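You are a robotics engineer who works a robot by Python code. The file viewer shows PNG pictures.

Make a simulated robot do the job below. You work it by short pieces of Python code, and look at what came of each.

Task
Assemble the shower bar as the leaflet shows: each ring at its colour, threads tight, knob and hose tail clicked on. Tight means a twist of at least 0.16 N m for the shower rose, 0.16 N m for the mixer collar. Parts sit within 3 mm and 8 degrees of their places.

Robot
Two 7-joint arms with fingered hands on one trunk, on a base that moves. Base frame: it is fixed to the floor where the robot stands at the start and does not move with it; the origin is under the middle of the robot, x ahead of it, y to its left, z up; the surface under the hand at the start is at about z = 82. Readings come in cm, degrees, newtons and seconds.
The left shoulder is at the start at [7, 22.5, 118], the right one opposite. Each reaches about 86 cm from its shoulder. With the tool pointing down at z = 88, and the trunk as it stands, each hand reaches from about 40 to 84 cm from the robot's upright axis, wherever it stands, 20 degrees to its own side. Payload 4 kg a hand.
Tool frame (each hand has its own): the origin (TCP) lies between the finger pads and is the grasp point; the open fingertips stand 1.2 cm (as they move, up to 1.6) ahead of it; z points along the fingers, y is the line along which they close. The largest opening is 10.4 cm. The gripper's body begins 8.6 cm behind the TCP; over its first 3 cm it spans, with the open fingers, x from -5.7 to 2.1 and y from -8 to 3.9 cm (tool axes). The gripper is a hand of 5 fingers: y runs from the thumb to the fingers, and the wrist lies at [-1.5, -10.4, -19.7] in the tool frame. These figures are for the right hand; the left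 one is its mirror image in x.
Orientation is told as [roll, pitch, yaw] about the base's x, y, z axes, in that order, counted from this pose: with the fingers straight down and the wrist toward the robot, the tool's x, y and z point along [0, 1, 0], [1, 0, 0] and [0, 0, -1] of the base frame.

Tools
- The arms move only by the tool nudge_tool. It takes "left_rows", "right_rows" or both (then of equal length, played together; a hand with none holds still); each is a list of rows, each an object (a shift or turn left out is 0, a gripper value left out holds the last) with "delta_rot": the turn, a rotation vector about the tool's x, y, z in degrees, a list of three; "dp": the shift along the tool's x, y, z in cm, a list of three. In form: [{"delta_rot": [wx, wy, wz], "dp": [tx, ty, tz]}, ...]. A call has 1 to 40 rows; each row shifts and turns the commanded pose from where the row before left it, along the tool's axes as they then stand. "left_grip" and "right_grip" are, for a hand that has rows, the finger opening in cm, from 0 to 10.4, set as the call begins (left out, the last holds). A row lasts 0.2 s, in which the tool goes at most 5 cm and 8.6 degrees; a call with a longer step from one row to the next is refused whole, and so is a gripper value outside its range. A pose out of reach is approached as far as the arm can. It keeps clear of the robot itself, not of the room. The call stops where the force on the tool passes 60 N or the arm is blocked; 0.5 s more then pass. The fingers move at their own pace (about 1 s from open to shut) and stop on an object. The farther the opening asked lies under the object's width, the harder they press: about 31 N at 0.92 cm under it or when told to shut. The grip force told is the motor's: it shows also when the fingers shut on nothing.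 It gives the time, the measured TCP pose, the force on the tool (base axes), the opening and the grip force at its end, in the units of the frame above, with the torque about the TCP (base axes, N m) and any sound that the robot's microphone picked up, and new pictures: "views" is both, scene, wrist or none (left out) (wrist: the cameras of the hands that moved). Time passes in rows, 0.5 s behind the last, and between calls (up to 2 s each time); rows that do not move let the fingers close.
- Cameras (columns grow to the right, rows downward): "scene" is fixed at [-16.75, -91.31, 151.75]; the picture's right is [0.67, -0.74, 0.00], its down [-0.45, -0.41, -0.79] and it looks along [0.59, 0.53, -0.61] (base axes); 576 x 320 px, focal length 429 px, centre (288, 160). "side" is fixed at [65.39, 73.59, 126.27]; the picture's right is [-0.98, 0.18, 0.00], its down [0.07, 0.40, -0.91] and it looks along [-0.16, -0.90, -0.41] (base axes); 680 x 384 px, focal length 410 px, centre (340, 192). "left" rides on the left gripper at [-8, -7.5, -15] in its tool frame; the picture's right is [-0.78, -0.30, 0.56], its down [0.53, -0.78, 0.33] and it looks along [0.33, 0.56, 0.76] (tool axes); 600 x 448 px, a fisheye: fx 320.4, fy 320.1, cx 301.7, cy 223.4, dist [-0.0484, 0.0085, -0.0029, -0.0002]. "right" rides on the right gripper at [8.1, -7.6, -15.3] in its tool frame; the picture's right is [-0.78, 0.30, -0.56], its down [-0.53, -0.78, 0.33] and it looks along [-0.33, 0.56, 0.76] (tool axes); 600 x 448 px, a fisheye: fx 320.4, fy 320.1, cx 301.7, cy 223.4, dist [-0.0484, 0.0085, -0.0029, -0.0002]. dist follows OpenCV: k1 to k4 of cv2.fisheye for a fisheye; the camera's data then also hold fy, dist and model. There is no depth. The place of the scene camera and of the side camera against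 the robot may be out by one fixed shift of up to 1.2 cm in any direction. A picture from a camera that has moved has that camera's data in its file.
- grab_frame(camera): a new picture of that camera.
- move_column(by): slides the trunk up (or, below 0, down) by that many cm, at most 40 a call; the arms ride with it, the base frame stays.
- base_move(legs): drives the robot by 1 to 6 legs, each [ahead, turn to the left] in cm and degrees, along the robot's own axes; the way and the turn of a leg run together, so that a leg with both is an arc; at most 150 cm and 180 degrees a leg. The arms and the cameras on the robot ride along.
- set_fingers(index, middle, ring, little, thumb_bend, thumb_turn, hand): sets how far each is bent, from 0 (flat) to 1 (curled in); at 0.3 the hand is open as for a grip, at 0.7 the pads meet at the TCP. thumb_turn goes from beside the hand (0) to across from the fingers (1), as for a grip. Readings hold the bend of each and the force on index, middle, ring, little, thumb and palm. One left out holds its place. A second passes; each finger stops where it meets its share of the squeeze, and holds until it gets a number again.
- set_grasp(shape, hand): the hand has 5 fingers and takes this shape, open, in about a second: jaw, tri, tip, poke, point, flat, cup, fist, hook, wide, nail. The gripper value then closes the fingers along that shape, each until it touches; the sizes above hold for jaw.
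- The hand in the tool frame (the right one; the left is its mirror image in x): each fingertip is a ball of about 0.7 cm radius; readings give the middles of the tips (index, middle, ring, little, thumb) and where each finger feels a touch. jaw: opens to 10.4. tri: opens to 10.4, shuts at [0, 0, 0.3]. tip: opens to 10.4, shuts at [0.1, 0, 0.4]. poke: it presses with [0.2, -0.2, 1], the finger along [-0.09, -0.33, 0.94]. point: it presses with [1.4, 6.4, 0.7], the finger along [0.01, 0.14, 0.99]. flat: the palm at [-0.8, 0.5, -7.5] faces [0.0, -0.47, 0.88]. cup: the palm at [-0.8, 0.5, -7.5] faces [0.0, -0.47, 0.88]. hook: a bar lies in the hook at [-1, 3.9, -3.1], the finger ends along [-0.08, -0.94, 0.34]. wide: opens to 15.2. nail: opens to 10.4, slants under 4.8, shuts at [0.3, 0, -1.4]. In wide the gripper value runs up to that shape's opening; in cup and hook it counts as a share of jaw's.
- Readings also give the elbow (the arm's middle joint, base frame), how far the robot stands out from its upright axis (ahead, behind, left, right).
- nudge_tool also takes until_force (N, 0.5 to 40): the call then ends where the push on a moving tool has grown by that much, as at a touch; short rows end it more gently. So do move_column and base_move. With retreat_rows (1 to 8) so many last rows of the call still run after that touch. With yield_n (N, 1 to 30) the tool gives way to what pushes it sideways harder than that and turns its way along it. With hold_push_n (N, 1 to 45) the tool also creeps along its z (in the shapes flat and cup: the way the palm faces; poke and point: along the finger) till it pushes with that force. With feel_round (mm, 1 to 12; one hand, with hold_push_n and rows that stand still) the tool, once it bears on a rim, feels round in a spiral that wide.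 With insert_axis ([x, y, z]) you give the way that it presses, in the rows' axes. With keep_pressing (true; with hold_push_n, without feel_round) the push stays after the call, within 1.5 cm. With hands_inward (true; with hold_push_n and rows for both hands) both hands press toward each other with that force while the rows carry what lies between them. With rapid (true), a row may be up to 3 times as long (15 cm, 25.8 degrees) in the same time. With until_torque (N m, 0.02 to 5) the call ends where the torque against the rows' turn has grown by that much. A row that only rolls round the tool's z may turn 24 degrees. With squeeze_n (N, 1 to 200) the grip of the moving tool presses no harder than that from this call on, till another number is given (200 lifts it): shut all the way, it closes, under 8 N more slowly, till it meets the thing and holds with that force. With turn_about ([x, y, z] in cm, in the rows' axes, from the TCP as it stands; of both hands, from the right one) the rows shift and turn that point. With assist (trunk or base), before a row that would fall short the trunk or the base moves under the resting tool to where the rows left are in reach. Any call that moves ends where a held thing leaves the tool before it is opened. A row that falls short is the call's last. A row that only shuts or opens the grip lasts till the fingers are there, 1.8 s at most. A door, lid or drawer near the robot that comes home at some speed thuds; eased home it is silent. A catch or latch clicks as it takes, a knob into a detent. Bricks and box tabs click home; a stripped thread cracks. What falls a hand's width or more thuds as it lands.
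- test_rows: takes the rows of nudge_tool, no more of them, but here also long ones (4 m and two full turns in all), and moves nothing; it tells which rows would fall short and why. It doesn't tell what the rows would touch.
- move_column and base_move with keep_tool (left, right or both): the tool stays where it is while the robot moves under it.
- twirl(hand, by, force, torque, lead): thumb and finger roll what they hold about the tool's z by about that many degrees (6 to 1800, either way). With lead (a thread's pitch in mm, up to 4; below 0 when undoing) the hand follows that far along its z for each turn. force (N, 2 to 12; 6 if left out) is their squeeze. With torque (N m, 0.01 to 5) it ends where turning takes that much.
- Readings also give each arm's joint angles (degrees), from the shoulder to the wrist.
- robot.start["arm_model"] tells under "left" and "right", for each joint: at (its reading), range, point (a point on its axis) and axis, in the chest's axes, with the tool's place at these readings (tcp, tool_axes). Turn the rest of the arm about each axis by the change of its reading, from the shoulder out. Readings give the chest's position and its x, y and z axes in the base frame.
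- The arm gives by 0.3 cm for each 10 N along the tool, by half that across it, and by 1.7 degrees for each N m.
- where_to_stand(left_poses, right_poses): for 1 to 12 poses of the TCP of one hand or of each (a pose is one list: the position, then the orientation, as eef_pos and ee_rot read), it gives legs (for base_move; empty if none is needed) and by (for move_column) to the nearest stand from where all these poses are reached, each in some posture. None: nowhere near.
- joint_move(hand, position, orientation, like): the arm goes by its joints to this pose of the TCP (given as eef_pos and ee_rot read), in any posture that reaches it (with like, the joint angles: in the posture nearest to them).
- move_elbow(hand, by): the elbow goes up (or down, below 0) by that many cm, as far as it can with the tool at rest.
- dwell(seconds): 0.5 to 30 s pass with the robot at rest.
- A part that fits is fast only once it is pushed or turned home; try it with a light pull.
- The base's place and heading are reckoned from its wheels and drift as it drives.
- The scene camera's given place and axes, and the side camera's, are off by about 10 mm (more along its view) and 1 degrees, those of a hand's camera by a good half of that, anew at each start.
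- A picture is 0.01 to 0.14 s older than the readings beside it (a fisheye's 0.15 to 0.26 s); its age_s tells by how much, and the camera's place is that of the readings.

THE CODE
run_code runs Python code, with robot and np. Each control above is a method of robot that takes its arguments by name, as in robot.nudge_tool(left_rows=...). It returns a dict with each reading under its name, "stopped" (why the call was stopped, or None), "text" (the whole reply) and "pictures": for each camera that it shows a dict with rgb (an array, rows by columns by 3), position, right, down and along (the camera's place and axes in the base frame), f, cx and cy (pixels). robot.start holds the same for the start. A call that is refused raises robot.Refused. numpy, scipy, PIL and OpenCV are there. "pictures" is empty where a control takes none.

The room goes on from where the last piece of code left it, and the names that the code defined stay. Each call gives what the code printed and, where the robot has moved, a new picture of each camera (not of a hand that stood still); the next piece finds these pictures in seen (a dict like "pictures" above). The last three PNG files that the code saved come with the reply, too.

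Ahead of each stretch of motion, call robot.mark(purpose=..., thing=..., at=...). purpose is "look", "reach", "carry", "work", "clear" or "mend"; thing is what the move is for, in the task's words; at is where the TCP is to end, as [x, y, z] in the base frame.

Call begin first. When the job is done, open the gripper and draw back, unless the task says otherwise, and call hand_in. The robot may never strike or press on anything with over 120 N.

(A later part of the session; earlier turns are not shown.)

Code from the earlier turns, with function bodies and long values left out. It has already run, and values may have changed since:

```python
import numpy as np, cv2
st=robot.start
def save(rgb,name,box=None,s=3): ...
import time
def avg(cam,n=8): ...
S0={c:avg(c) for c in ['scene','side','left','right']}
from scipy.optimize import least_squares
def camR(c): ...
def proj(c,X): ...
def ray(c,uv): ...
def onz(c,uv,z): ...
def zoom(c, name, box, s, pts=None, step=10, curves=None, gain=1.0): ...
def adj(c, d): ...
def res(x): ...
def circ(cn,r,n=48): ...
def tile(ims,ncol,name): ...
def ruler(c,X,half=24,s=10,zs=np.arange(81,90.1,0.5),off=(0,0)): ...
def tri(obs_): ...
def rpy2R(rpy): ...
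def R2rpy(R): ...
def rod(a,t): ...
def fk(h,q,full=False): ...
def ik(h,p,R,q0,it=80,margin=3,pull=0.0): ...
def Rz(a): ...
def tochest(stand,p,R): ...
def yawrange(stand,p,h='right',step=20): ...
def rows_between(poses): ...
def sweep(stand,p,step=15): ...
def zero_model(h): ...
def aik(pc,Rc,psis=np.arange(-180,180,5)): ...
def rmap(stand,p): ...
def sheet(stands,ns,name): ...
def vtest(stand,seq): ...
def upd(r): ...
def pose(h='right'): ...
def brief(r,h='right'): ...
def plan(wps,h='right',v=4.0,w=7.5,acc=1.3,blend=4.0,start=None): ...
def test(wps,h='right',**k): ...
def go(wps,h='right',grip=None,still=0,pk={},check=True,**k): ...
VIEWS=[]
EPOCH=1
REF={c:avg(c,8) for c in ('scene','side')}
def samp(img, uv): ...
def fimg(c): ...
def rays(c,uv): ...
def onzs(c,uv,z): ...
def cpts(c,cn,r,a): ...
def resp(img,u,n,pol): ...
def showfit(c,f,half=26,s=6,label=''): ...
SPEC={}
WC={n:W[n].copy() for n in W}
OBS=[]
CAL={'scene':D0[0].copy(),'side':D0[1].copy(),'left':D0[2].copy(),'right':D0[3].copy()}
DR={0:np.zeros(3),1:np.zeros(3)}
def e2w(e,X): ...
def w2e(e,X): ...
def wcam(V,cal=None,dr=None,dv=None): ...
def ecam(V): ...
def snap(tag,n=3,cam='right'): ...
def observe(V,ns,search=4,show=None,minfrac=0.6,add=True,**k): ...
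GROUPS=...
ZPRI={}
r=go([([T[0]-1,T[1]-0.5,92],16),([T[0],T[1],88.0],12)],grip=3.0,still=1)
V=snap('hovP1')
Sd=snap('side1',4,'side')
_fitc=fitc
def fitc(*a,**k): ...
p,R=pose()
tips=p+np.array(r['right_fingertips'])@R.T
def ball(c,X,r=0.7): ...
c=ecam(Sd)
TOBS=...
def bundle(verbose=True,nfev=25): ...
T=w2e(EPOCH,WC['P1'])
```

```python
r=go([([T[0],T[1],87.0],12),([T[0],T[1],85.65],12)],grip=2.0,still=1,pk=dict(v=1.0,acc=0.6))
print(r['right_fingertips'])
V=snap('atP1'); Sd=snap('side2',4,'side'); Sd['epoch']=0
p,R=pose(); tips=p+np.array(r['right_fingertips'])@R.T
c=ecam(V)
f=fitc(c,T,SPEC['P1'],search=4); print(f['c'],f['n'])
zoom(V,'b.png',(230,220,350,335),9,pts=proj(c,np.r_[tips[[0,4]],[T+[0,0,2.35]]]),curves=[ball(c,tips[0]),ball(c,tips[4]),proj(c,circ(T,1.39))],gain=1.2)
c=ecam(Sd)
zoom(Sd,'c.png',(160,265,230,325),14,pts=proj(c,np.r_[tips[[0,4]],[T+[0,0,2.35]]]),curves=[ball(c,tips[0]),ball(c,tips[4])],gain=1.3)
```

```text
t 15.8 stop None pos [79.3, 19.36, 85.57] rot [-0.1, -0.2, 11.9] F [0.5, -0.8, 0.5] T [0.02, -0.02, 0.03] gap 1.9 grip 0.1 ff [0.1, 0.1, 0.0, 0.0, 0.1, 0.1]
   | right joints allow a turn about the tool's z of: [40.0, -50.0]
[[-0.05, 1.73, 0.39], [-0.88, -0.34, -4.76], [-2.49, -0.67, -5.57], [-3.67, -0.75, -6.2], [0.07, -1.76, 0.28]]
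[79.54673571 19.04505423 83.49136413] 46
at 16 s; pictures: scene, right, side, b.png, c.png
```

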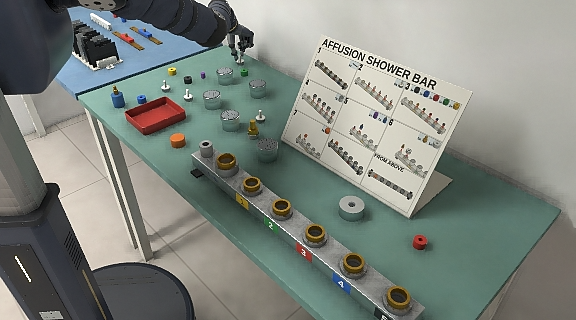

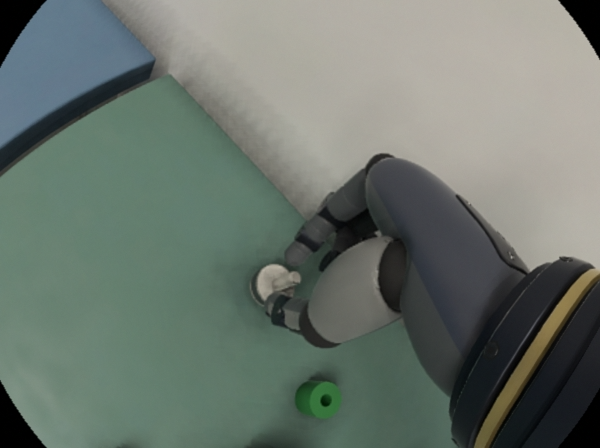

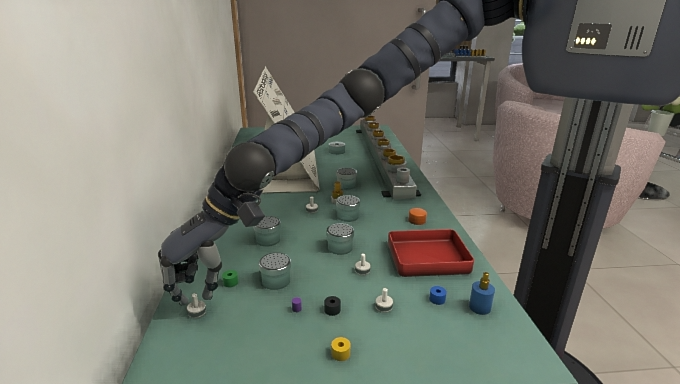

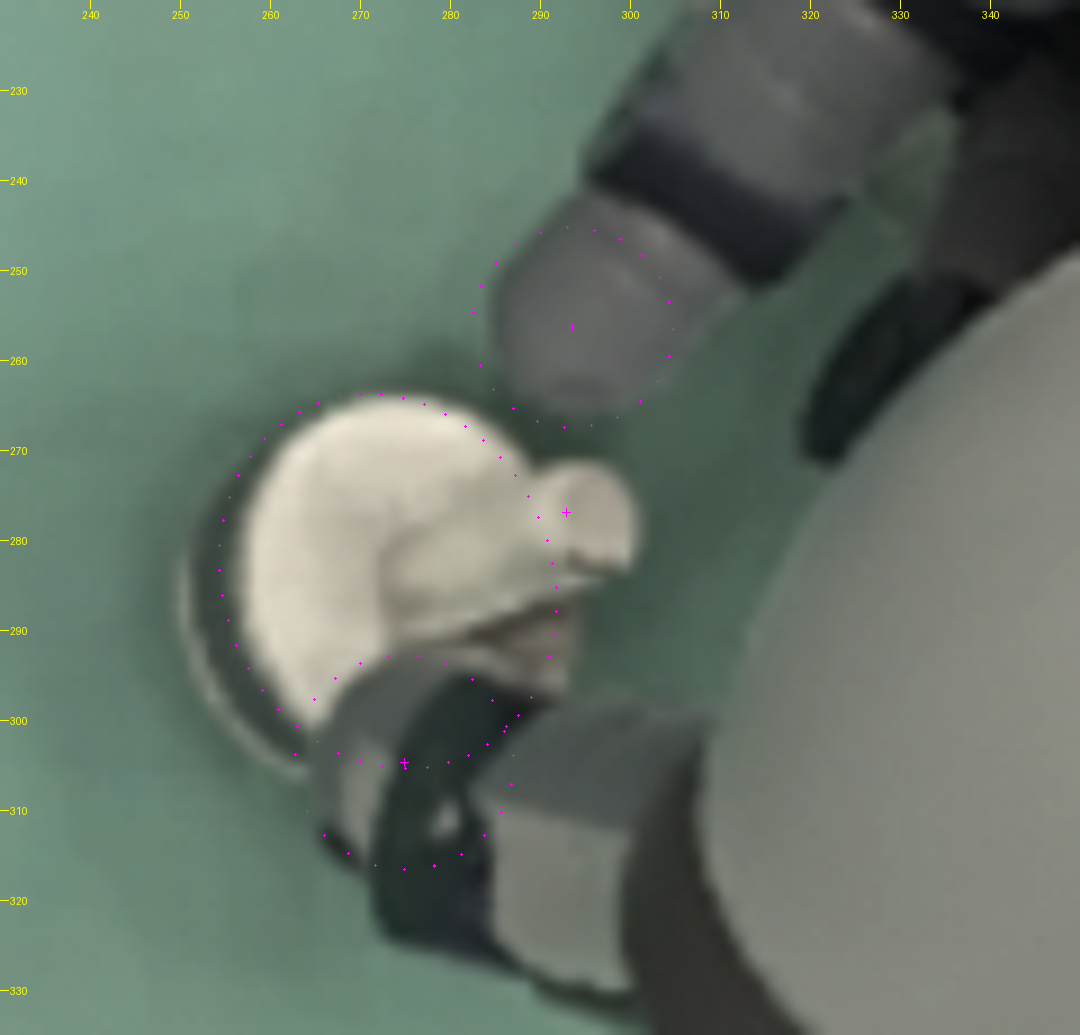

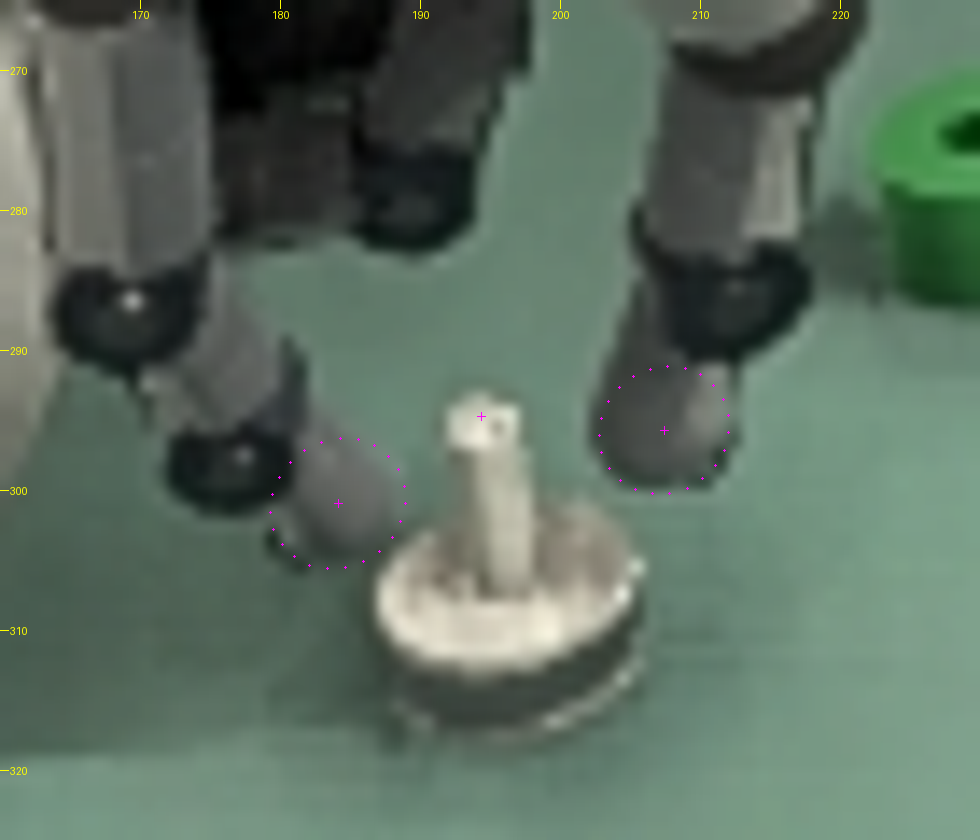

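```python
o=observe(V,['P1','green'],6,add=False)
o2=observe(VIEWS[2],['P1','green'],6,add=False)
p,R=pose()
Xt=R.T@(w2e(EPOCH,o['P1']['c'])-p); print('pin disc in tool',Xt)
for v in VIEWS:
    p_,R_=v['pose']; print(v['tag'],(R_.T@(v['position']-p_)).round(2),(camR(v)@R_).round(3)[2])
print(r['text'])
```

```text
atP1 P1 [ 0.09 -0.19] [1.41] 47 / 72 
  atP1 green [ 0.05 -0.15] [0.45 1.34] 144 / 144 
  hovP1 P1 [ 0.   -0.03] [1.39] 46 / 72 
  hovP1 green [ 0.   -0.04] [0.45 1.34] 138 / 144 
pin disc in tool [-0.35857997  0.16538593  2.07985485]
high46 [  8.11  -7.6  -15.49] [-0.336  0.556  0.761]
overP1 [  8.19  -7.63 -15.27] [-0.334  0.557  0.761]
hovP1 [  8.12  -7.72 -15.28] [-0.333  0.556  0.761]
atP1 [  8.04  -7.65 -15.36] [-0.333  0.557  0.761]
time: 15.8
left_eef_pos: [-13.96, 54.87, 118.64]
left_ee_rot: [0.0, -0.3, 91.3]
left_ft_force: [0.6, 0.5, 0.4]
left_torque: [-0.01, -0.01, 0.0]
left_finger_gap: 10.39
left_grasp_force: 0.1
left_shape: jaw
left_bend: [0.3, 0.3, 0.3, 0.3, 0.3, 0.97]
left_finger forces: [0.0, 0.1, 0.0, 0.1, 0.0, 0.1]
left_fingertips: [[-0.56, 5.77, 0.35], [1.11, 5.93, 0.37], [2.79, 5.97, -0.13], [4.35, 5.71, -1.92], [-0.08, -5.98, 0.16]]
left_joint angles: [75.9, 120.8, -59.7, 140.5, 74.1, -81.4, 68.5]
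left_elbow: [-42.66, 30.15, 134.81]
right_eef_pos: [79.3, 19.36, 85.57]
right_ee_rot: [-0.1, -0.2, 11.9]
right_ft_force: [0.5, -0.8, 0.5]
right_torque: [0.02, -0.02, 0.03]
right_finger_gap: 1.9
right_grasp_force: 0.1
right_shape: tip
right_bend: [0.62, 0.93, 0.95, 0.96, 0.63, 1.0]
right_finger forces: [0.1, 0.1, 0.0, 0.0, 0.1, 0.1]
right_fingertips: [[-0.05, 1.73, 0.39], [-0.88, -0.34, -4.76], [-2.49, -0.67, -5.57], [-3.67, -0.75, -6.2], [0.07, -1.76, 0.28]]
right_joint angles: [46.4, 31.8, -39.0, 47.6, 21.5, -53.2, 47.3]
right_elbow: [47.93, -6.05, 111.36]
right joints allow a turn about the tool's z of: [40.0, -50.0]
trunk travel left (down, up): [-79.4, 14.6]
robot x, y, heading: [-0.18, -0.04, 46.1]
stands out: [73.1, 27.0, 59.0, 50.3]
chest position: [0.08, -0.02, 129.87]
chest axes: [[0.6922, 0.7217, 0.0], [-0.7217, 0.6922, 0.0001], [0.0001, 0.0, 1.0]]
at 16 s; pictures: none, as the robot has not moved
```

```python
print(V['position'],V['along'],V['age_s']); print(seen['right']['position'],seen['right']['along'])
for i in range(2):
    g=robot.grab_frame(camera='right')['pictures']['right']; print(g['position'],g['along'],g['age_s'])
g.update(cam='right',epoch=1,tag='again'); observe(g,['green'],3,add=False)
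r=upd(robot.dwell(seconds=0.5)); brief(r); print(r['right_joint angles'])
g=robot.grab_frame(camera='right')['pictures']['right']; print(g['position'],g['along'],g['age_s'])
g.update(cam='right',epoch=1,tag='again'); observe(g,['green'],3,add=False)
```

```text
[ 70.1   25.67 100.89] [ 0.6167 -0.2114 -0.7582] 0.21
[ 70.1   25.67 100.89] [ 0.6167 -0.2114 -0.7582]
[ 70.1   25.67 100.89] [ 0.6167 -0.2114 -0.7582] 0.21
[ 70.1   25.67 100.89] [ 0.6167 -0.2114 -0.7582] 0.21
  again green [ 0.05 -0.15] [0.45 1.34] 142 / 144 
t 16.3 stop None pos [79.31, 19.37, 85.6] rot [-0.1, -0.3, 11.9] F [0.3, -0.1, -0.7] T [-0.01, -0.02, -0.01] gap 1.93 grip 0.1 ff [0.0, 0.1, 0.0, 0.0, 0.0, 0.0]
   | left_mean force: [-0.1, 0.19, -0.14]
   | right_mean force: [0.17, -0.01, 0.04]
[46.4, 31.9, -39.0, 47.6, 21.5, -53.3, 47.3]
[ 70.1   25.68 100.92] [ 0.6167 -0.2113 -0.7582] 0.22
  again green [ 0.05 -0.15] [0.45 1.34] 143 / 144
at 16 s; pictures: scene, side
```

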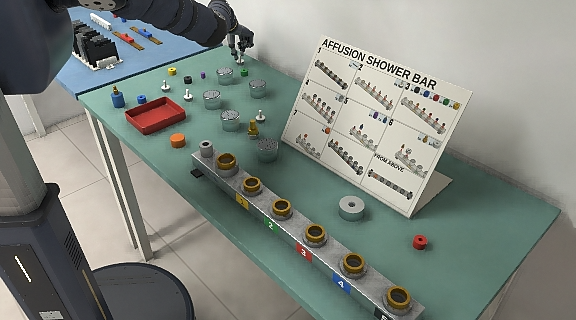

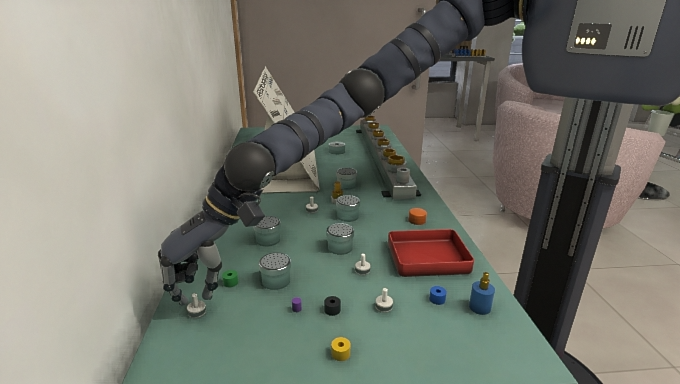

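```python
# nominal mount of the right camera in the tool frame
def mount_nom():
    v=S0['right']; p_=np.array(st['right_eef_pos']); R_=rpy2R(st['right_ee_rot']); return R_.T@(v['position']-p_), camR(v)@R_
Mt=np.array([8.13,-7.6,-15.3]); MR=np.mean([camR(v)@v['pose'][1] for v in VIEWS]+[mount_nom()[1]],0); U_,_,V_=np.linalg.svd(MR); MR=U_@V_
print(mount_nom()[0],MR.round(4))
S0['right']['pose']=(np.array(st['right_eef_pos']),rpy2R(st['right_ee_rot']))
def tcp_from_cam(v):
    R_=camR(v).T@MR; return v['position']-R_@Mt,R_
def prior_pose(v):
    if 'pp' not in v:
        p1,R1=tcp_from_cam(v); p2,R2=v['pose']; v['pp']=((p1+p2)/2,R1)
    return v['pp']
def rv(d): 
    a=np.linalg.norm(d); return np.eye(3) if a<1e-12 else rod(np.asarray(d)/a,np.radians(a))
def vpose(v,dv=None):
    p_,R_=prior_pose(v); dv=v.get('dv',np.zeros(6)) if dv is None else dv
    return p_+dv[:3],rv(dv[3:])@R_
def toolcam(cal=None):
    c={k:S0['right'][k] for k in('f','fy','cx','cy','dist','model')}; c.update(position=Mt,right=MR[0],down=MR[1],along=MR[2])
    return adj(c,CAL['right'] if cal is None else cal)
def wcam(V,cal=None,dr=None,dv=None):
    cal=CAL[V['cam']] if cal is None else cal
    if V['cam']!='right': return adj(V,cal)
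    t=toolcam(cal); p_,R_=vpose(V,dv); d=DR[V['epoch']] if dr is None else dr; Rd=Rz(d[2]); R_=Rd@R_; p_=Rd@p_+[d[0],d[1],0]
    c=dict(V); c['position']=p_+R_@t['position']
    for k in('right','down','along'): c[k]=R_@t[k]
    return c
for v in VIEWS+[S0['right']]: v.pop('dv',None)
TOBS=[] # (view seen in, hand view of that stop, X tool, uv, sigma)
vh,va=VIEWS[2],VIEWS[3]
Sd1=dict(Sd); 
TOBS+=[(vh,vh,np.array([-0.03,2.2,0.4]),np.array([296.6,250.0]),0.8),(vh,vh,np.array([0.02,-2.25,0.32]),np.array([275.5,308.5]),1.2),(Sd,vh,np.array([-0.03,2.2,0.4]),np.array([177.8,291.8]),0.5),(Sd,vh,np.array([0.02,-2.25,0.32]),np.array([207.8,284.0]),0.6),
 (va,va,np.array([-0.04,1.73,0.4]),np.array([295.2,255.6]),0.8),(va,va,np.array([0.04,-1.76,0.3]),np.array([276.5,304.3]),1.2),(Sd,va,np.array([-0.04,1.73,0.4]),np.array([183.4,300.4]),0.5),(Sd,va,np.array([0.04,-1.76,0.3]),np.array([206.9,295.3]),0.6)]
SGV=np.array([.06,.06,.06,.1,.1,.1])
def bundle(verbose=True,nfev=25):
    ns=sorted({o[1] for o in OBS}); vs=[]
    for o in OBS:
        if not any(o[0] is v for v in vs): vs.append(o[0])
    cs=list(CAL); es=[e for e in DR if e!=0]; hv=[v for v in vs if v['cam']=='right']
    x0=np.r_[np.concatenate([CAL[c] for c in cs]),np.concatenate([DR[e] for e in es]),np.concatenate([WC[n] for n in ns]),np.concatenate([v.get('dv',np.zeros(6)) for v in hv])]
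    o1=24;o2=o1+3*len(es);o3=o2+3*len(ns); ix={n:i for i,n in enumerate(ns)}
    hidx=lambda v:next((i for i,u in enumerate(hv) if u is v),None)
    per=[(v,[o for o in OBS if o[0] is v]) for v in vs]
    per=[(v,np.array([ix[o[1]] for o in os_]),np.array([o[2] for o in os_]),np.array([o[3] for o in os_])[:,None],hidx(v)) for v,os_ in per]
    th=[hidx(t[1]) for t in TOBS]
    Xp=np.array([WC[n] for n in ns]); cache={}
    gdr=lambda x,e:np.zeros(3) if e==0 else x[o1+3*es.index(e):o1+3*es.index(e)+3]
    gdv=lambda x,hi:np.zeros(6) if hi is None else x[o3+6*hi:o3+6*hi+6]
    def f(x):
        X=x[o2:o3].reshape(-1,3); r=[]
        for k,(v,ii,uv,sg,hi) in enumerate(per):
            ci=cs.index(v['cam']); cal=x[6*ci:6*ci+6]; dr=gdr(x,v['epoch']); dv=gdv(x,hi)
            key=(k,np.r_[cal,dr,dv,X[ii].ravel()].tobytes())
            if key not in cache: cache[key]=((proj(wcam(v,cal,dr,dv),X[ii])-uv)/sg).ravel()
            r.append(cache[key])
        for k,(v,hvw,Xt,uv,sg) in enumerate(TOBS):
            ci=cs.index(v['cam']); cal=x[6*ci:6*ci+6]; dr=gdr(x,hvw['epoch']); dv=gdv(x,th[k]); key=('t',k,np.r_[cal,dr,dv].tobytes())
            if key not in cache:
                if v['cam']=='right': cache[key]=(proj(toolcam(cal),Xt)[0]-uv)/sg
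                else:
                    p_,R_=vpose(hvw,dv); cache[key]=(proj(adj(v,cal),Rz(dr[2])@(p_+R_@Xt)+[dr[0],dr[1],0])[0]-uv)/sg
            r.append(cache[key])
        for i,c in enumerate(cs):
            sp,sr=(np.array([1,1,2.]),0.8) if c in('scene','side') else (np.array([.6,.6,1.2]),0.6)
            r+=[x[6*i:6*i+3]/sp,x[6*i+3:6*i+6]/sr]
        r.append((x[o1:o2].reshape(-1,3)/[1,1,1]).ravel())
        r.append((x[o3:].reshape(-1,6)/SGV).ravel())
        r.append(((X-Xp)/5).ravel())
        for g in GROUPS:
            z=X[[ix[n] for n in g if n in ix],2]
            if len(z): r.append((z-z.mean())/0.01)
        for n,(z,s) in ZPRI.items():
            if n in ix: r.append([(X[ix[n],2]-z)/s])
        return np.concatenate(r)
    s=least_squares(f,x0,loss='soft_l1',f_scale=1.5,max_nfev=nfev,x_scale='jac'); x=s.x
    for i,c in enumerate(cs): CAL[c]=x[6*i:6*i+6].copy()
    for i,e in enumerate(es): DR[e]=x[o1+3*i:o1+3*i+3].copy()
    for n in ns: WC[n]=x[o2+3*ix[n]:o2+3*ix[n]+3].copy()
    for i,v in enumerate(hv): v['dv']=x[o3+6*i:o3+6*i+6].copy()
    sd=np.sqrt(np.diag(np.linalg.inv(s.jac.T@s.jac)))
    if verbose:
        print('HE',CAL['right'].round(3),'+-',sd[18:24].round(3)); print('drift',{e:DR[e].round(2).tolist() for e in es})
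        k=0;o=[]
        for v,ii,uv,sg,hi in per:
            rr=s.fun[k:k+2*len(ii)].reshape(-1,2)*sg;k+=2*len(ii); o.append('%s %.2f'%(v['tag'],np.sqrt((rr**2).mean())))
        print('rms px:',', '.join(o[-8:])); print('tips',s.fun[k:k+2*len(TOBS)].round(1)); print('z',{g[0]:float(round(WC[g[0]][2],2)) for g in GROUPS})
        for v in hv[-4:]: print('  dv',v['tag'],v['dv'].round(2))
    return s
observe(va,['P1','green'],6)
s=bundle()
def intool(v,Xw):
    p_,R_=vpose(v); return R_.T@(w2e(v['epoch'],Xw)-p_)
print('pin in tool',intool(va,WC['P1']))
tipw=tri([(wcam(va),(295.3,277.5)),(wcam(Sd),(194.4,295.2))]); print('stem tip in tool',intool(va,tipw), tipw-WC['P1'])
for a,b in [((295.2,255.6),(183.4,300.4)),((276.5,304.3),(206.9,295.3))]: print(intool(va,tri([(wcam(va),a),(wcam(Sd),b)])))
```

```text
[  8.17332188  -7.5990488  -15.30328614] [[-0.7761  0.2961 -0.5568]
 [-0.5349 -0.7768  0.3325]
 [-0.334   0.5558  0.7612]]
  atP1 P1 [ 0.08 -0.15] [1.41] 47 / 72 
  atP1 green [ 0.05 -0.09] [0.45 1.34] 144 / 144 
HE [ 0.791  0.379 -0.128 -0.1    0.05  -0.651] +- [0.049 0.058 0.122 0.135 0.115 0.189]
drift {1: [-0.12, 0.09, -0.31]}
rms px: high46 0.07, overP1 0.05, s0right 0.04, s0left 0.05, refside 0.06, refscene 0.03, hovP1 0.09, atP1 0.24
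tips [ 1.2 -1.1 -0.6  2.7 -0.2 -0.5  0.5  1.1  0.4 -0.3  0.7 -0.2  0.7  1.1
  0.3  0.5]
z {'RA': 86.44, 'P1': 83.42, 'yellow': 83.86, 'p1': 87.53}
  dv overP1 [ 0.01 -0.03 -0.02 -0.04 -0.01 -0.05]
  dv s0right [-0.    0.    0.01  0.04 -0.01  0.03]
  dv hovP1 [-0.01 -0.01 -0.01  0.01 -0.   -0.02]
  dv atP1 [-0.    0.06  0.01 -0.    0.01  0.02]
pin in tool [-0.27577259  0.07363603  2.19789228]
stem tip in tool [-0.27337268  0.10096317 -0.0871098 ] [0.01554516 0.00807868 2.28509958]
[-0.03480589  1.72378444  0.33474964]
[ 0.09010563 -1.77655903  0.23623508]
at 16 s; pictures: none, as the robot has not moved
```

```python
def step(dp,rot=(0,0,0),n=1,still=1,grip=None,**k):
    rows=[dict(dp=[float(v)/n for v in dp],delta_rot=[float(v)/n for v in rot])]*n+[dict(dp=[0,0,0])]*still
    a=dict(right_rows=rows)
    if grip is not None: a['right_grip']=grip
    r=upd(robot.nudge_tool(**a,**k)); brief(r); return r
r=step([-0.29,0.08,0.2],grip=1.5)
V=snap('atP1b')
o=observe(V,['P1','green'],6,add=False)
def onz_tool(v,uv,zw):
    c=wcam(v); return intool(v,onz(c,uv,zw))
print(intool(V,o['P1']['c']), r['right_fingertips'])
zoom(V,'b.png',(230,220,350,335),6)
```

```text
t 17.1 stop None pos [79.5, 19.02, 85.49] rot [-0.1, -0.2, 11.9] F [-0.4, 0.0, 0.9] T [-0.01, 0.0, 0.0] gap 1.79 grip 0.0 ff [0.1, 0.0, 0.0, 0.0, 0.0, 0.0]
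   | right joints allow a turn about the tool's z of: [40.0, -50.0]
  atP1b P1 [-0.08 -0.07] [1.4] 47 / 72 
  atP1b green [-0.1  -0.07] [0.45 1.34] 142 / 144 
[ 0.16637551 -0.01915117  2.06330685] [[0.14, 1.43, 0.42], [-0.88, -0.34, -4.76], [-2.49, -0.67, -5.57], [-3.58, -0.8, -6.28], [0.02, -1.45, 0.18]]
at 17 s; pictures: scene, right, side, b.png
```

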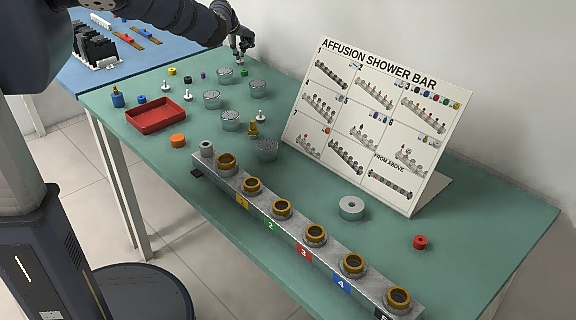

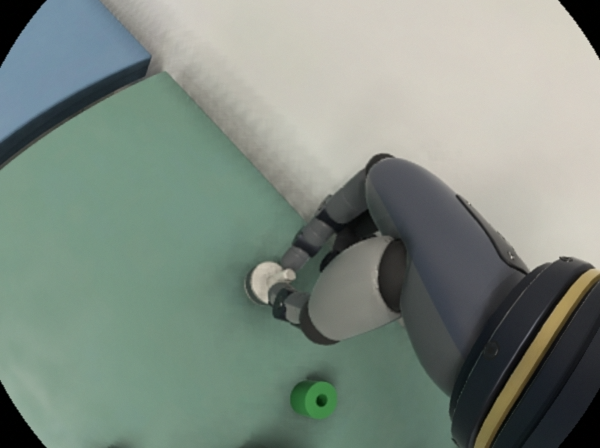

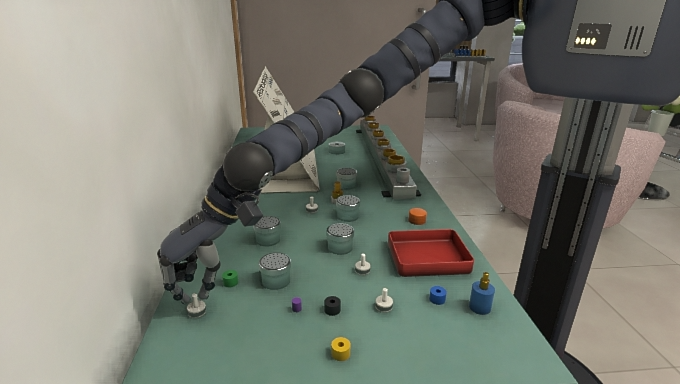

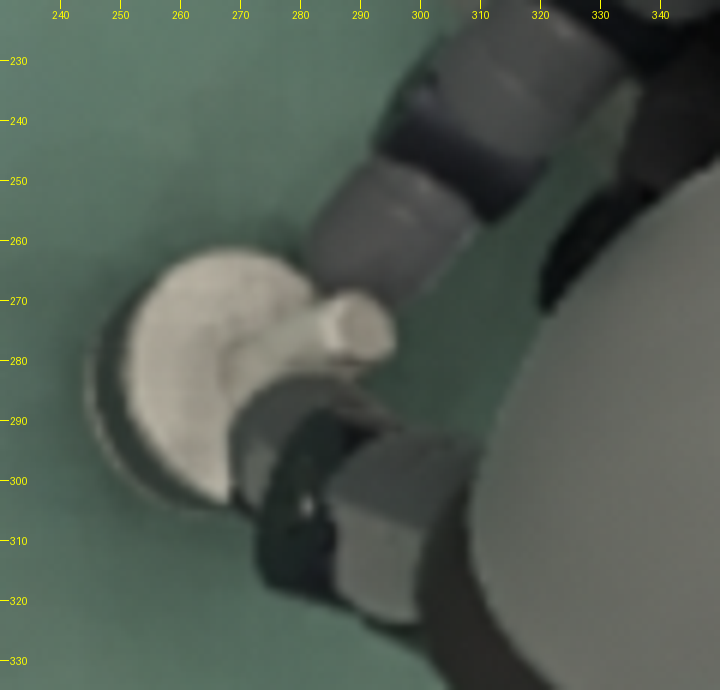

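```python
r=step([0,0,0],still=0,grip=0,squeeze_n=8)
print(r['right_fingertips'])
V=snap('gripP1'); Sd=snap('side3',3,'side'); Sd['epoch']=0
o=observe(V,['P1','green'],6,add=False,minfrac=0.3)
print(intool(V,o['P1']['c']))
tile([zoom(V,None,(235,230,335,330),6),zoom(Sd,None,(170,275,220,325),12)],2,'b.png')
```

```text
t 18.4 stop None pos [79.49, 19.03, 85.49] rot [-0.1, -0.3, 11.9] F [0.6, -0.9, 0.0] T [-0.01, 0.0, 0.02] gap 0.55 grip 8.4 ff [7.0, 0.1, 0.0, 0.0, 7.0, 0.0]
   | left_mean force: [-0.04, 0.05, 0.1]
   | right_mean force: [0.26, 0.07, 0.25]
   | right_touch: [[0.12, 0.27, 0.42], -, -, -, [0.11, -0.48, 0.33]]
   | right joints allow a turn about the tool's z of: [40.0, -50.0]
[[0.15, 0.79, 0.38], [-0.88, -0.29, -5.19], [-2.5, -0.71, -5.89], [-3.58, -0.84, -6.54], [0.06, -1.04, 0.32]]
  gripP1 P1 [-0.16 -0.05] [1.39] 46 / 72 
  gripP1 green [-0.1 -0.1] [0.45 1.35] 143 / 144 
[ 0.18650856 -0.08726579  2.06310739]
at 18 s; pictures: scene, right, side, b.png
```

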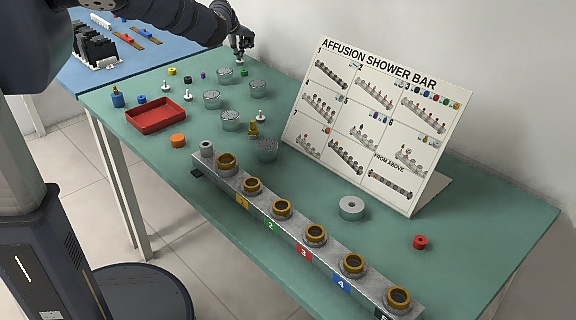

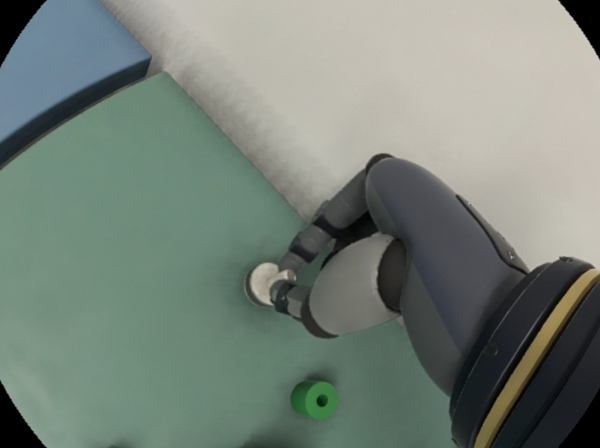

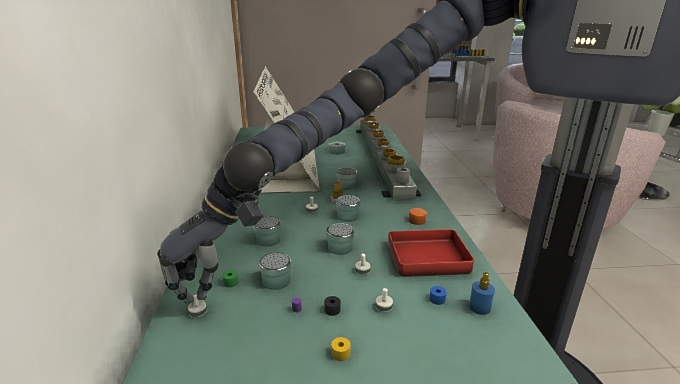

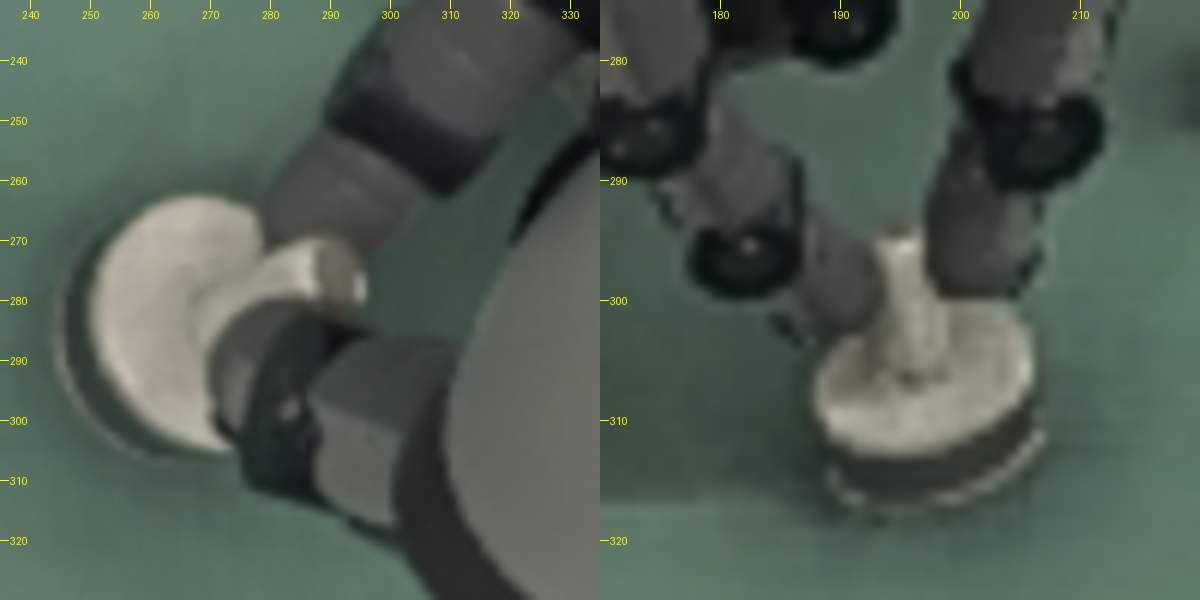

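```python
observe(V,['green'],4); 
robot.mark(purpose='carry',thing='first valve pin to port 3',at=[30.4,-56,90])
p,R=pose()
r=go([(p+[0,0,6],None),([68,15,95],20),([53,8,95],30)])
V=snap('carry1'); 
o=observe(V,['P3','RC','P2','black','blue','purple','RA','RD','knob'],5,show='a.png')
```

```text
gripP1 green [-0.1 -0.1] [0.45 1.35] 143 / 144 
t 21.3 stop None pos [52.88, 7.95, 95.02] rot [0.2, 0.2, 29.8] F [0.1, 0.1, 0.0] T [0.02, -0.02, 0.02] gap 0.54 grip 7.7 ff [7.0, 0.1, 0.0, 0.0, 6.9, 0.0]
   | right_touch: [[0.05, 0.35, 0.44], -, -, -, [0.11, -0.53, 0.34]]
   | right joints allow a turn about the tool's z of: [50.0, -240.0]
  carry1 P3 [-0.2   0.03] [1.38] 72 / 72 
  carry1 RC [-0.21  0.06] [2.38] 67 / 72 
  carry1 P2 [-0.19  0.02] [1.38] 65 / 72 
  carry1 black [-0.21  0.02] [0.43 1.32] 136 / 144 
  carry1 blue [-0.18  0.02] [0.44 1.34] 144 / 144 
  carry1 purple [-0.21  0.05] [0.75] 71 / 72 
  carry1 RA [-0.23  0.05] [2.38] 62 / 72 
  carry1 RD [0.14 0.37] [2.43] 14 / 17 REJ
knob no fit
at 21 s; pictures: scene, right, side, a.png
```

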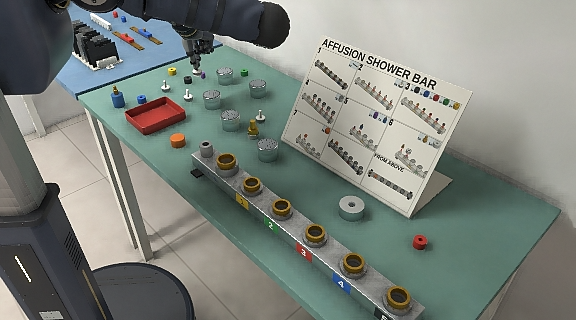

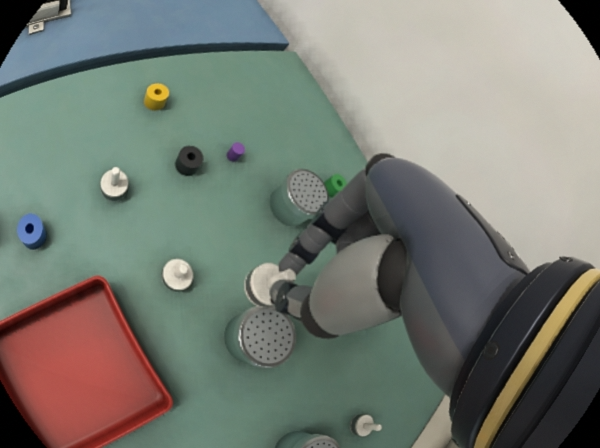

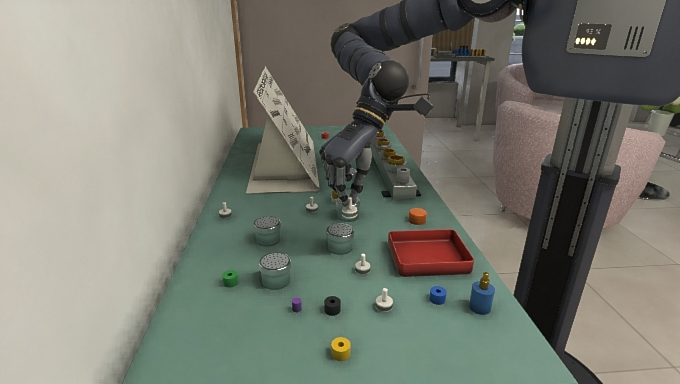

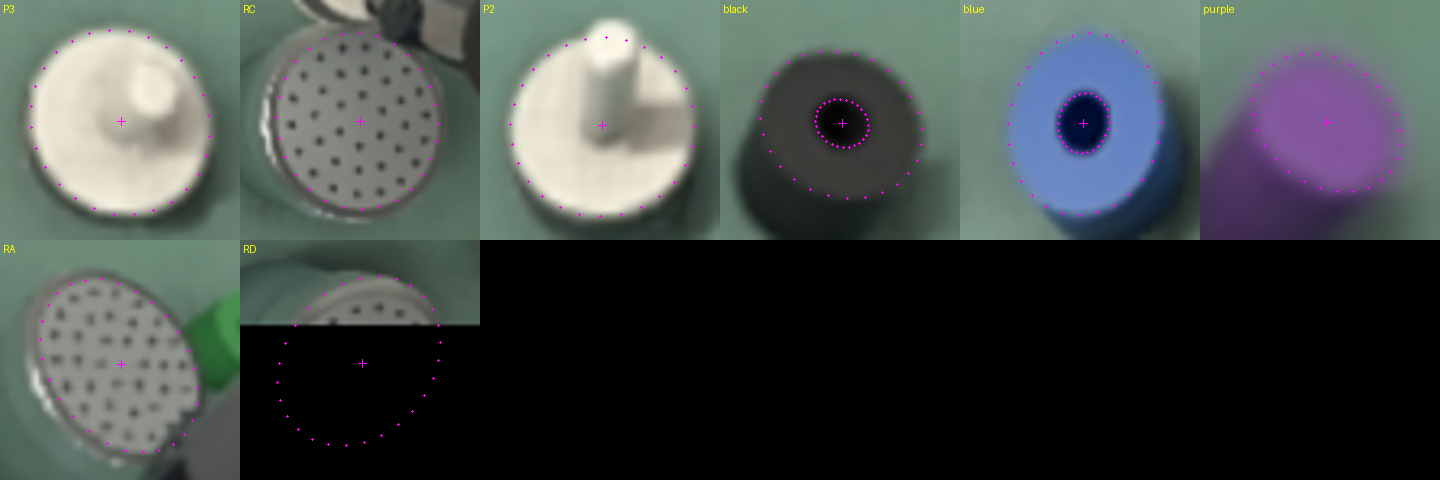

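```python
def vt(hd,wps,dz=0):
    a=46.2-hd
    try: return test([(Rz(a)@np.array(p,float)-[0,0,dz],y+a) for p,y in wps],pk=None) 
    except TypeError:
        poses=[pose()]+[(Rz(a)@np.array(p,float)-[0,0,dz],rpy2R([0,0,y+a])) for p,y in wps]
        t=robot.test_rows(right_rows=rows_between(poses))['text'].split('\nright fingertips')[0]
        return 'ok' if t.startswith('every') else t[28:140]
for hd in (15,19,23):
  for dz in (0,4):
    print('heading',hd,'dz',dz)
    for n,y in [('p1',-30),('p1',0),('p2',-40),('p3',-55),('p4',-60),('p5',-70)]:
        X=WC[n]; print('  ',n,y,vt(hd,[([46,-28,95],-15),([X[0],X[1],94],y),([X[0],X[1],88],y),([X[0],X[1],95],y),([46,-28,95],-15),([52,0,95],20),([50.8,12.5,85],30)],dz))
    for n,y in [('green',25),('yellow',45),('P5',5),('blue',50)]:
        X=WC[n]; print('  ',n,y,vt(hd,[([X[0],X[1],94],y),([X[0],X[1],83.8],y),([X[0],X[1],95],y),([46,-28,95],-15)],dz))
```

```text
heading 15 dz 0
   p1 -30  row 2, 4, 5 (row 2: joint 4 at its end (1 is at the shoulder); short by 4.0 cm and 4.0 degrees; another posture
   p1 0 ok
   p2 -40 ok
   p3 -55 ok
   p4 -60 ok
   p5 -70 ok
   green 25  row 2 (row 2: the arm is stretched; short by 1.1 cm and 0.0 degrees; another posture of the arm reaches the las
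   yellow 45 ok
   P5 5 ok
   blue 50 ok
heading 15 dz 4
   p1 -30 ok
   p1 0 ok
   p2 -40 ok
   p3 -55 ok
   p4 -60 ok
   p5 -70 ok
   green 25  row 2, 3 (row 2: the arm is stretched; short by 5.1 cm and 0.0 degrees; another posture of the arm reaches the 
   yellow 45  row 2 (row 2: the arm would meet the robot's body; short by 3.3 cm and 0.0 degrees; another posture of the arm 
   P5 5 ok
   blue 50 ok
heading 19 dz 0
   p1 -30  row 2, 4, 5 (row 2: joint 4 at its end (1 is at the shoulder); short by 5.0 cm and 5.0 degrees; another posture
   p1 0 ok
   p2 -40 ok
   p3 -55 ok
   p4 -60 ok
   p5 -70 ok
   green 25 ok
   yellow 45 ok
   P5 5 ok
   blue 50 ok
heading 19 dz 4
   p1 -30 ok
   p1 0 ok
   p2 -40 ok
   p3 -55 ok
   p4 -60 ok
   p5 -70 ok
   green 25  row 2 (row 2: joint 4 at its end (1 is at the shoulder); short by 1.7 cm and 0.0 degrees; another posture of th
   yellow 45 ok
   P5 5 ok
   blue 50 ok
heading 23 dz 0
   p1 -30  row 2, 4, 5 (row 2: joint 4 at its end (1 is at the shoulder); short by 5.9 cm and 6.0 degrees; another posture
   p1 0 ok
   p2 -40 ok
   p3 -55 ok
   p4 -60 ok
   p5 -70 ok
   green 25 ok
   yellow 45 ok
   P5 5 ok
   blue 50 ok
heading 23 dz 4
   p1 -30 ok
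   p1 0 ok
   p2 -40 ok
   p3 -55 ok
   p4 -60 ok
   p5 -70 ok
   green 25 ok
   yellow 45 ok
   P5 5 ok
   blue 50 ok
at 21 s; pictures: scene, side
```

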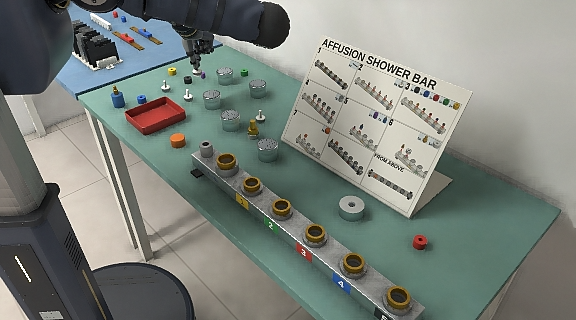

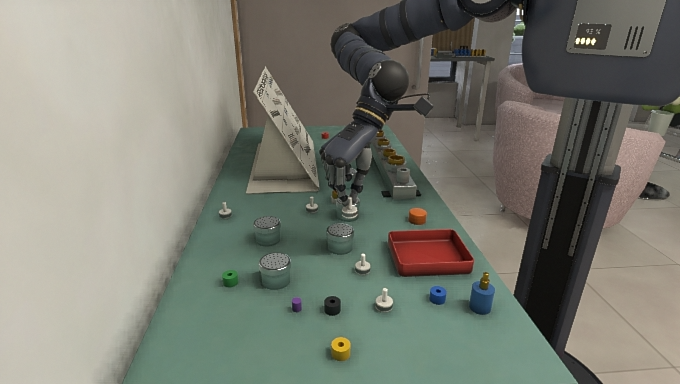

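```python
r=upd(robot.base_move(legs=[[0,-25.5]])); brief(r); print(r['robot x, y, heading'],r['chest position'])
EPOCH=2; DR[2]=DR[1].copy()
V=snap('turned')
c=wcam(V)
for n in WC: 
    u=proj(c,WC[n])[0]
    if 0<u[0]<600 and 0<u[1]<448: print(n,u.round(0),end='; ')
```

```text
t 23.1 stop None pos [51.12, -15.56, 95.07] rot [0.3, 0.3, 4.4] F [-0.3, 0.0, 0.2] T [0.0, 0.02, 0.04] gap 0.38 grip 8.1 ff [6.8, 0.0, 0.0, 0.0, 6.7, 0.0]
   | right_touch: [[0.14, 0.33, 0.46], -, -, -, [0.06, -0.43, 0.33]]
[-0.18, -0.14, 21.0] [0.03, 0.0, 129.97]
P3 [ 12. 133.]; P4 [236. 236.]; P5 [308. 126.]; RA [115.  33.]; RB [209.  90.]; RC [ 78. 143.]; RD [163. 271.]; RE [314. 395.]; black [20. 54.]; green [157.  28.]; knob [ 32. 396.]; purple [58. 34.]; tail [250. 309.];
at 23 s; pictures: scene, right, left, side
```

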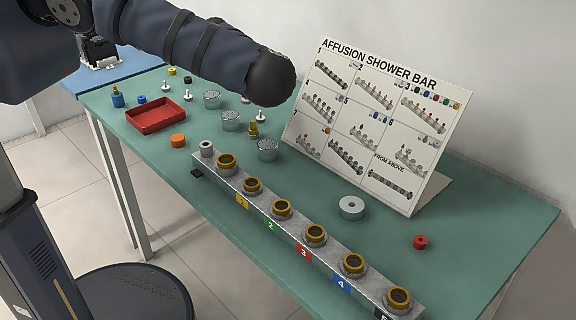

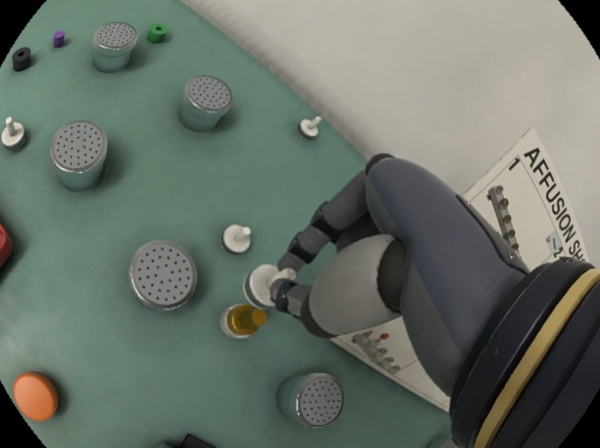

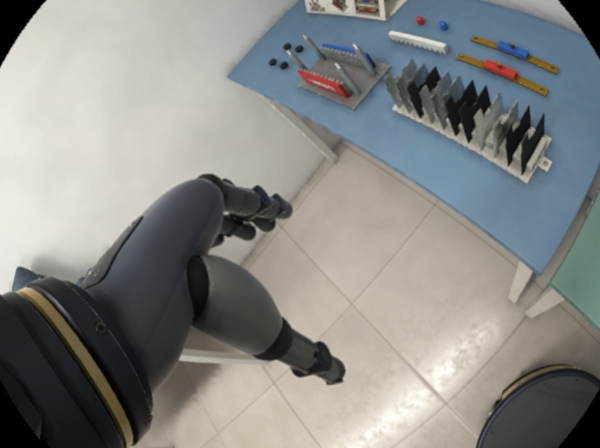

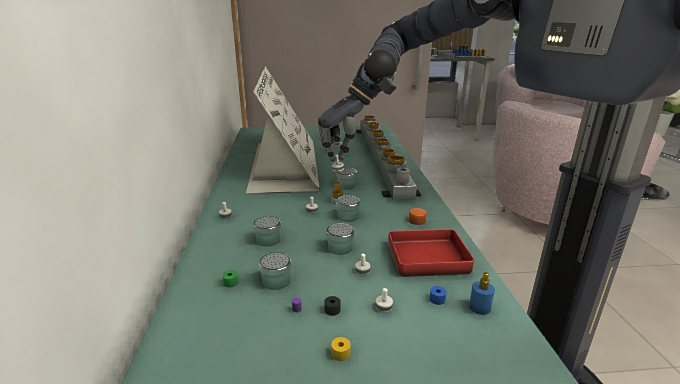

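```python
o=observe(V,['P3','P4','P5','RB','RC','RD','RE','green','black','knob','purple'],5,show='a.png')
observe(VIEWS[4],['P1','green'],4)
for n in ['p1','p2','p3','p4','p5']:
    WC[n]=onz(wcam(REF['scene']),[o_[2] for o_ in OBS if o_[0] is REF['scene'] and o_[1]==n][0],WC['mixer'][2]-1.15); SPEC[n]=[(1.46,0,-1),(1.92,0,0)]
print({n:WC[n].round(2) for n in ['inlet','mixer','p1','p5']})
observe(S0['right'],['p1'],2,minfrac=0.4,show='b.png')
ZPRI['p1']=(WC['p1'][2],0.2)
SGV=np.array([.08,.08,.07,.1,.1,.1])
t=time.time(); s=bundle(); print(time.time()-t)
print({n:WC[n].round(2) for n in ['inlet','mixer','p1','p3','p5']})
print(intool(VIEWS[4],WC['P1']))
```

```text
turned P3 [-0.04 -0.18] [1.39] 55 / 58 
  turned P4 [-0.16 -0.21] [1.41] 63 / 72 
  turned P5 [-0.12 -0.33] [1.42] 65 / 72 
  turned RB [-0.07 -0.3 ] [2.37] 72 / 72 
  turned RC [-0.1  -0.17] [2.36] 71 / 72 
  turned RD [-0.15 -0.19] [2.38] 70 / 72 
  turned RE [-0.01 -0.77] [2.48] 29 / 72 REJ
  turned green [ 0.01 -0.35] [0.42 1.32] 141 / 144 
  turned black [ 0.03 -0.26] [0.41 1.33] 137 / 144 
  turned knob [-0.2 -0.2] [1.86] 63 / 72 
  turned purple [ 0.02 -0.29] [0.76] 64 / 72 
  atP1b P1 [-0.08 -0.07] [1.4] 48 / 72 
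  atP1b green [-0.1  -0.07] [0.45 1.34] 142 / 144 
{'inlet': array([ 33.28, -18.94,  89.31]), 'mixer': array([ 32.51, -27.4 ,  89.53]), 'p1': array([ 31.58, -36.87,  88.38]), 'p5': array([ 27.89, -76.61,  88.38])}
  s0right p1 [0.24 0.18] [1.3  2.02] 53 / 92 REJ
HE [ 0.798  0.348 -0.151 -0.022  0.047 -0.776] +- [0.043 0.053 0.111 0.11  0.094 0.142]
drift {1: [0.04, 0.05, -0.29], 2: [0.0, -0.07, 0.06]}
rms px: refside 0.06, refscene 0.04, hovP1 0.08, atP1 0.23, gripP1 0.02, carry1 0.05, turned 0.08, atP1b 0.06
tips [ 1.2 -1.1 -0.5  2.7 -0.2 -0.4  0.4  1.1  0.3 -0.3  0.8 -0.2  0.7  1.1
  0.3  0.4]
z {'RA': 86.46, 'P1': 83.43, 'yellow': 83.87, 'p1': 88.38}
  dv gripP1 [ 0.05  0.05 -0.02  0.01 -0.01  0.  ]
  dv carry1 [ 0.09 -0.02  0.05 -0.01 -0.04 -0.03]
  dv turned [ 0.   -0.   -0.04  0.03  0.01  0.  ]
  dv atP1b [ 0.04  0.03 -0.01 -0.01  0.    0.02]
5.018395185470581
{'inlet': array([ 33.27, -18.87,  89.21]), 'mixer': array([ 32.48, -27.35,  89.44]), 'p1': array([ 31.46, -36.9 ,  88.38]), 'p3': array([ 29.58, -56.76,  88.38]), 'p5': array([ 27.7 , -76.58,  88.38])}
[ 0.18672858 -0.03314732  2.0433748 ]
at 23 s; pictures: a.png, b.png
```

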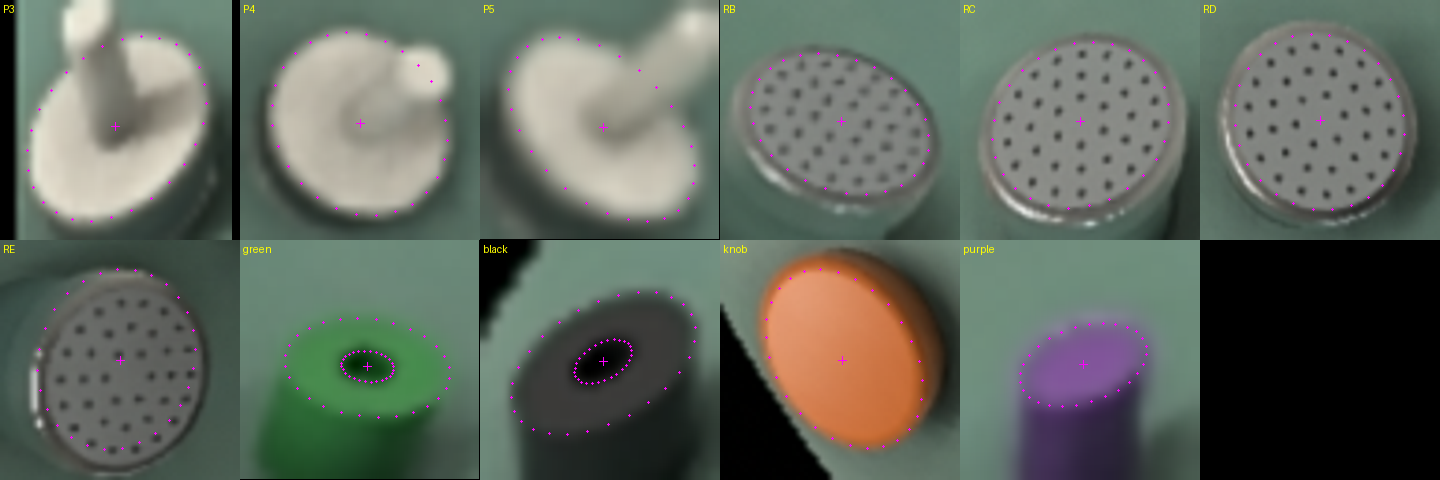

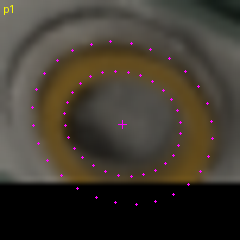

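```python
T=w2e(EPOCH,WC['p3']); print(T)
r=go([([44,-32,95],-18),([T[0],T[1],95],-50)])
print(r['right_joint angles'],r['right_elbow'],r['chest position'])
V=snap('hov3'); Sc=snap('sc',3,'scene')
c=wcam(V)
for n in WC: 
    u=proj(c,WC[n])[0]
    if 0<u[0]<600 and 0<u[1]<448: print(n,u.round(0),end='; ')
zoom(V,'a.png',(190,230,340,350),8,curves=[proj(c,circ(WC['p3'],1.46)),proj(c,circ(WC['p3'],1.92))])
```

```text
[ 29.51319941 -56.72358239  88.38346066]
t 26.6 stop None pos [29.43, -56.72, 95.17] rot [-0.1, 0.1, -50.1] F [0.9, 1.1, -0.2] T [0.0, -0.01, 0.01] gap 0.49 grip 8.2 ff [6.9, 0.0, 0.0, 0.0, 6.9, 0.0]
   | right_touch: [[0.17, 0.34, 0.38], -, -, -, [0.05, -0.38, 0.27]]
   | right joints allow a turn about the tool's z of: [170.0, -360.0]
[37.1, 128.4, -114.9, 120.4, -12.0, -29.5, 152.5] [12.63, -47.89, 144.74] [0.06, -0.04, 129.97]
collar [161. 159.]; p1 [  2. 360.]; p2 [121. 331.]; p3 [243. 294.]; p4 [334. 262.]; p5 [392. 240.]; red [280. 131.];
at 27 s; pictures: scene, right, side, a.png
```

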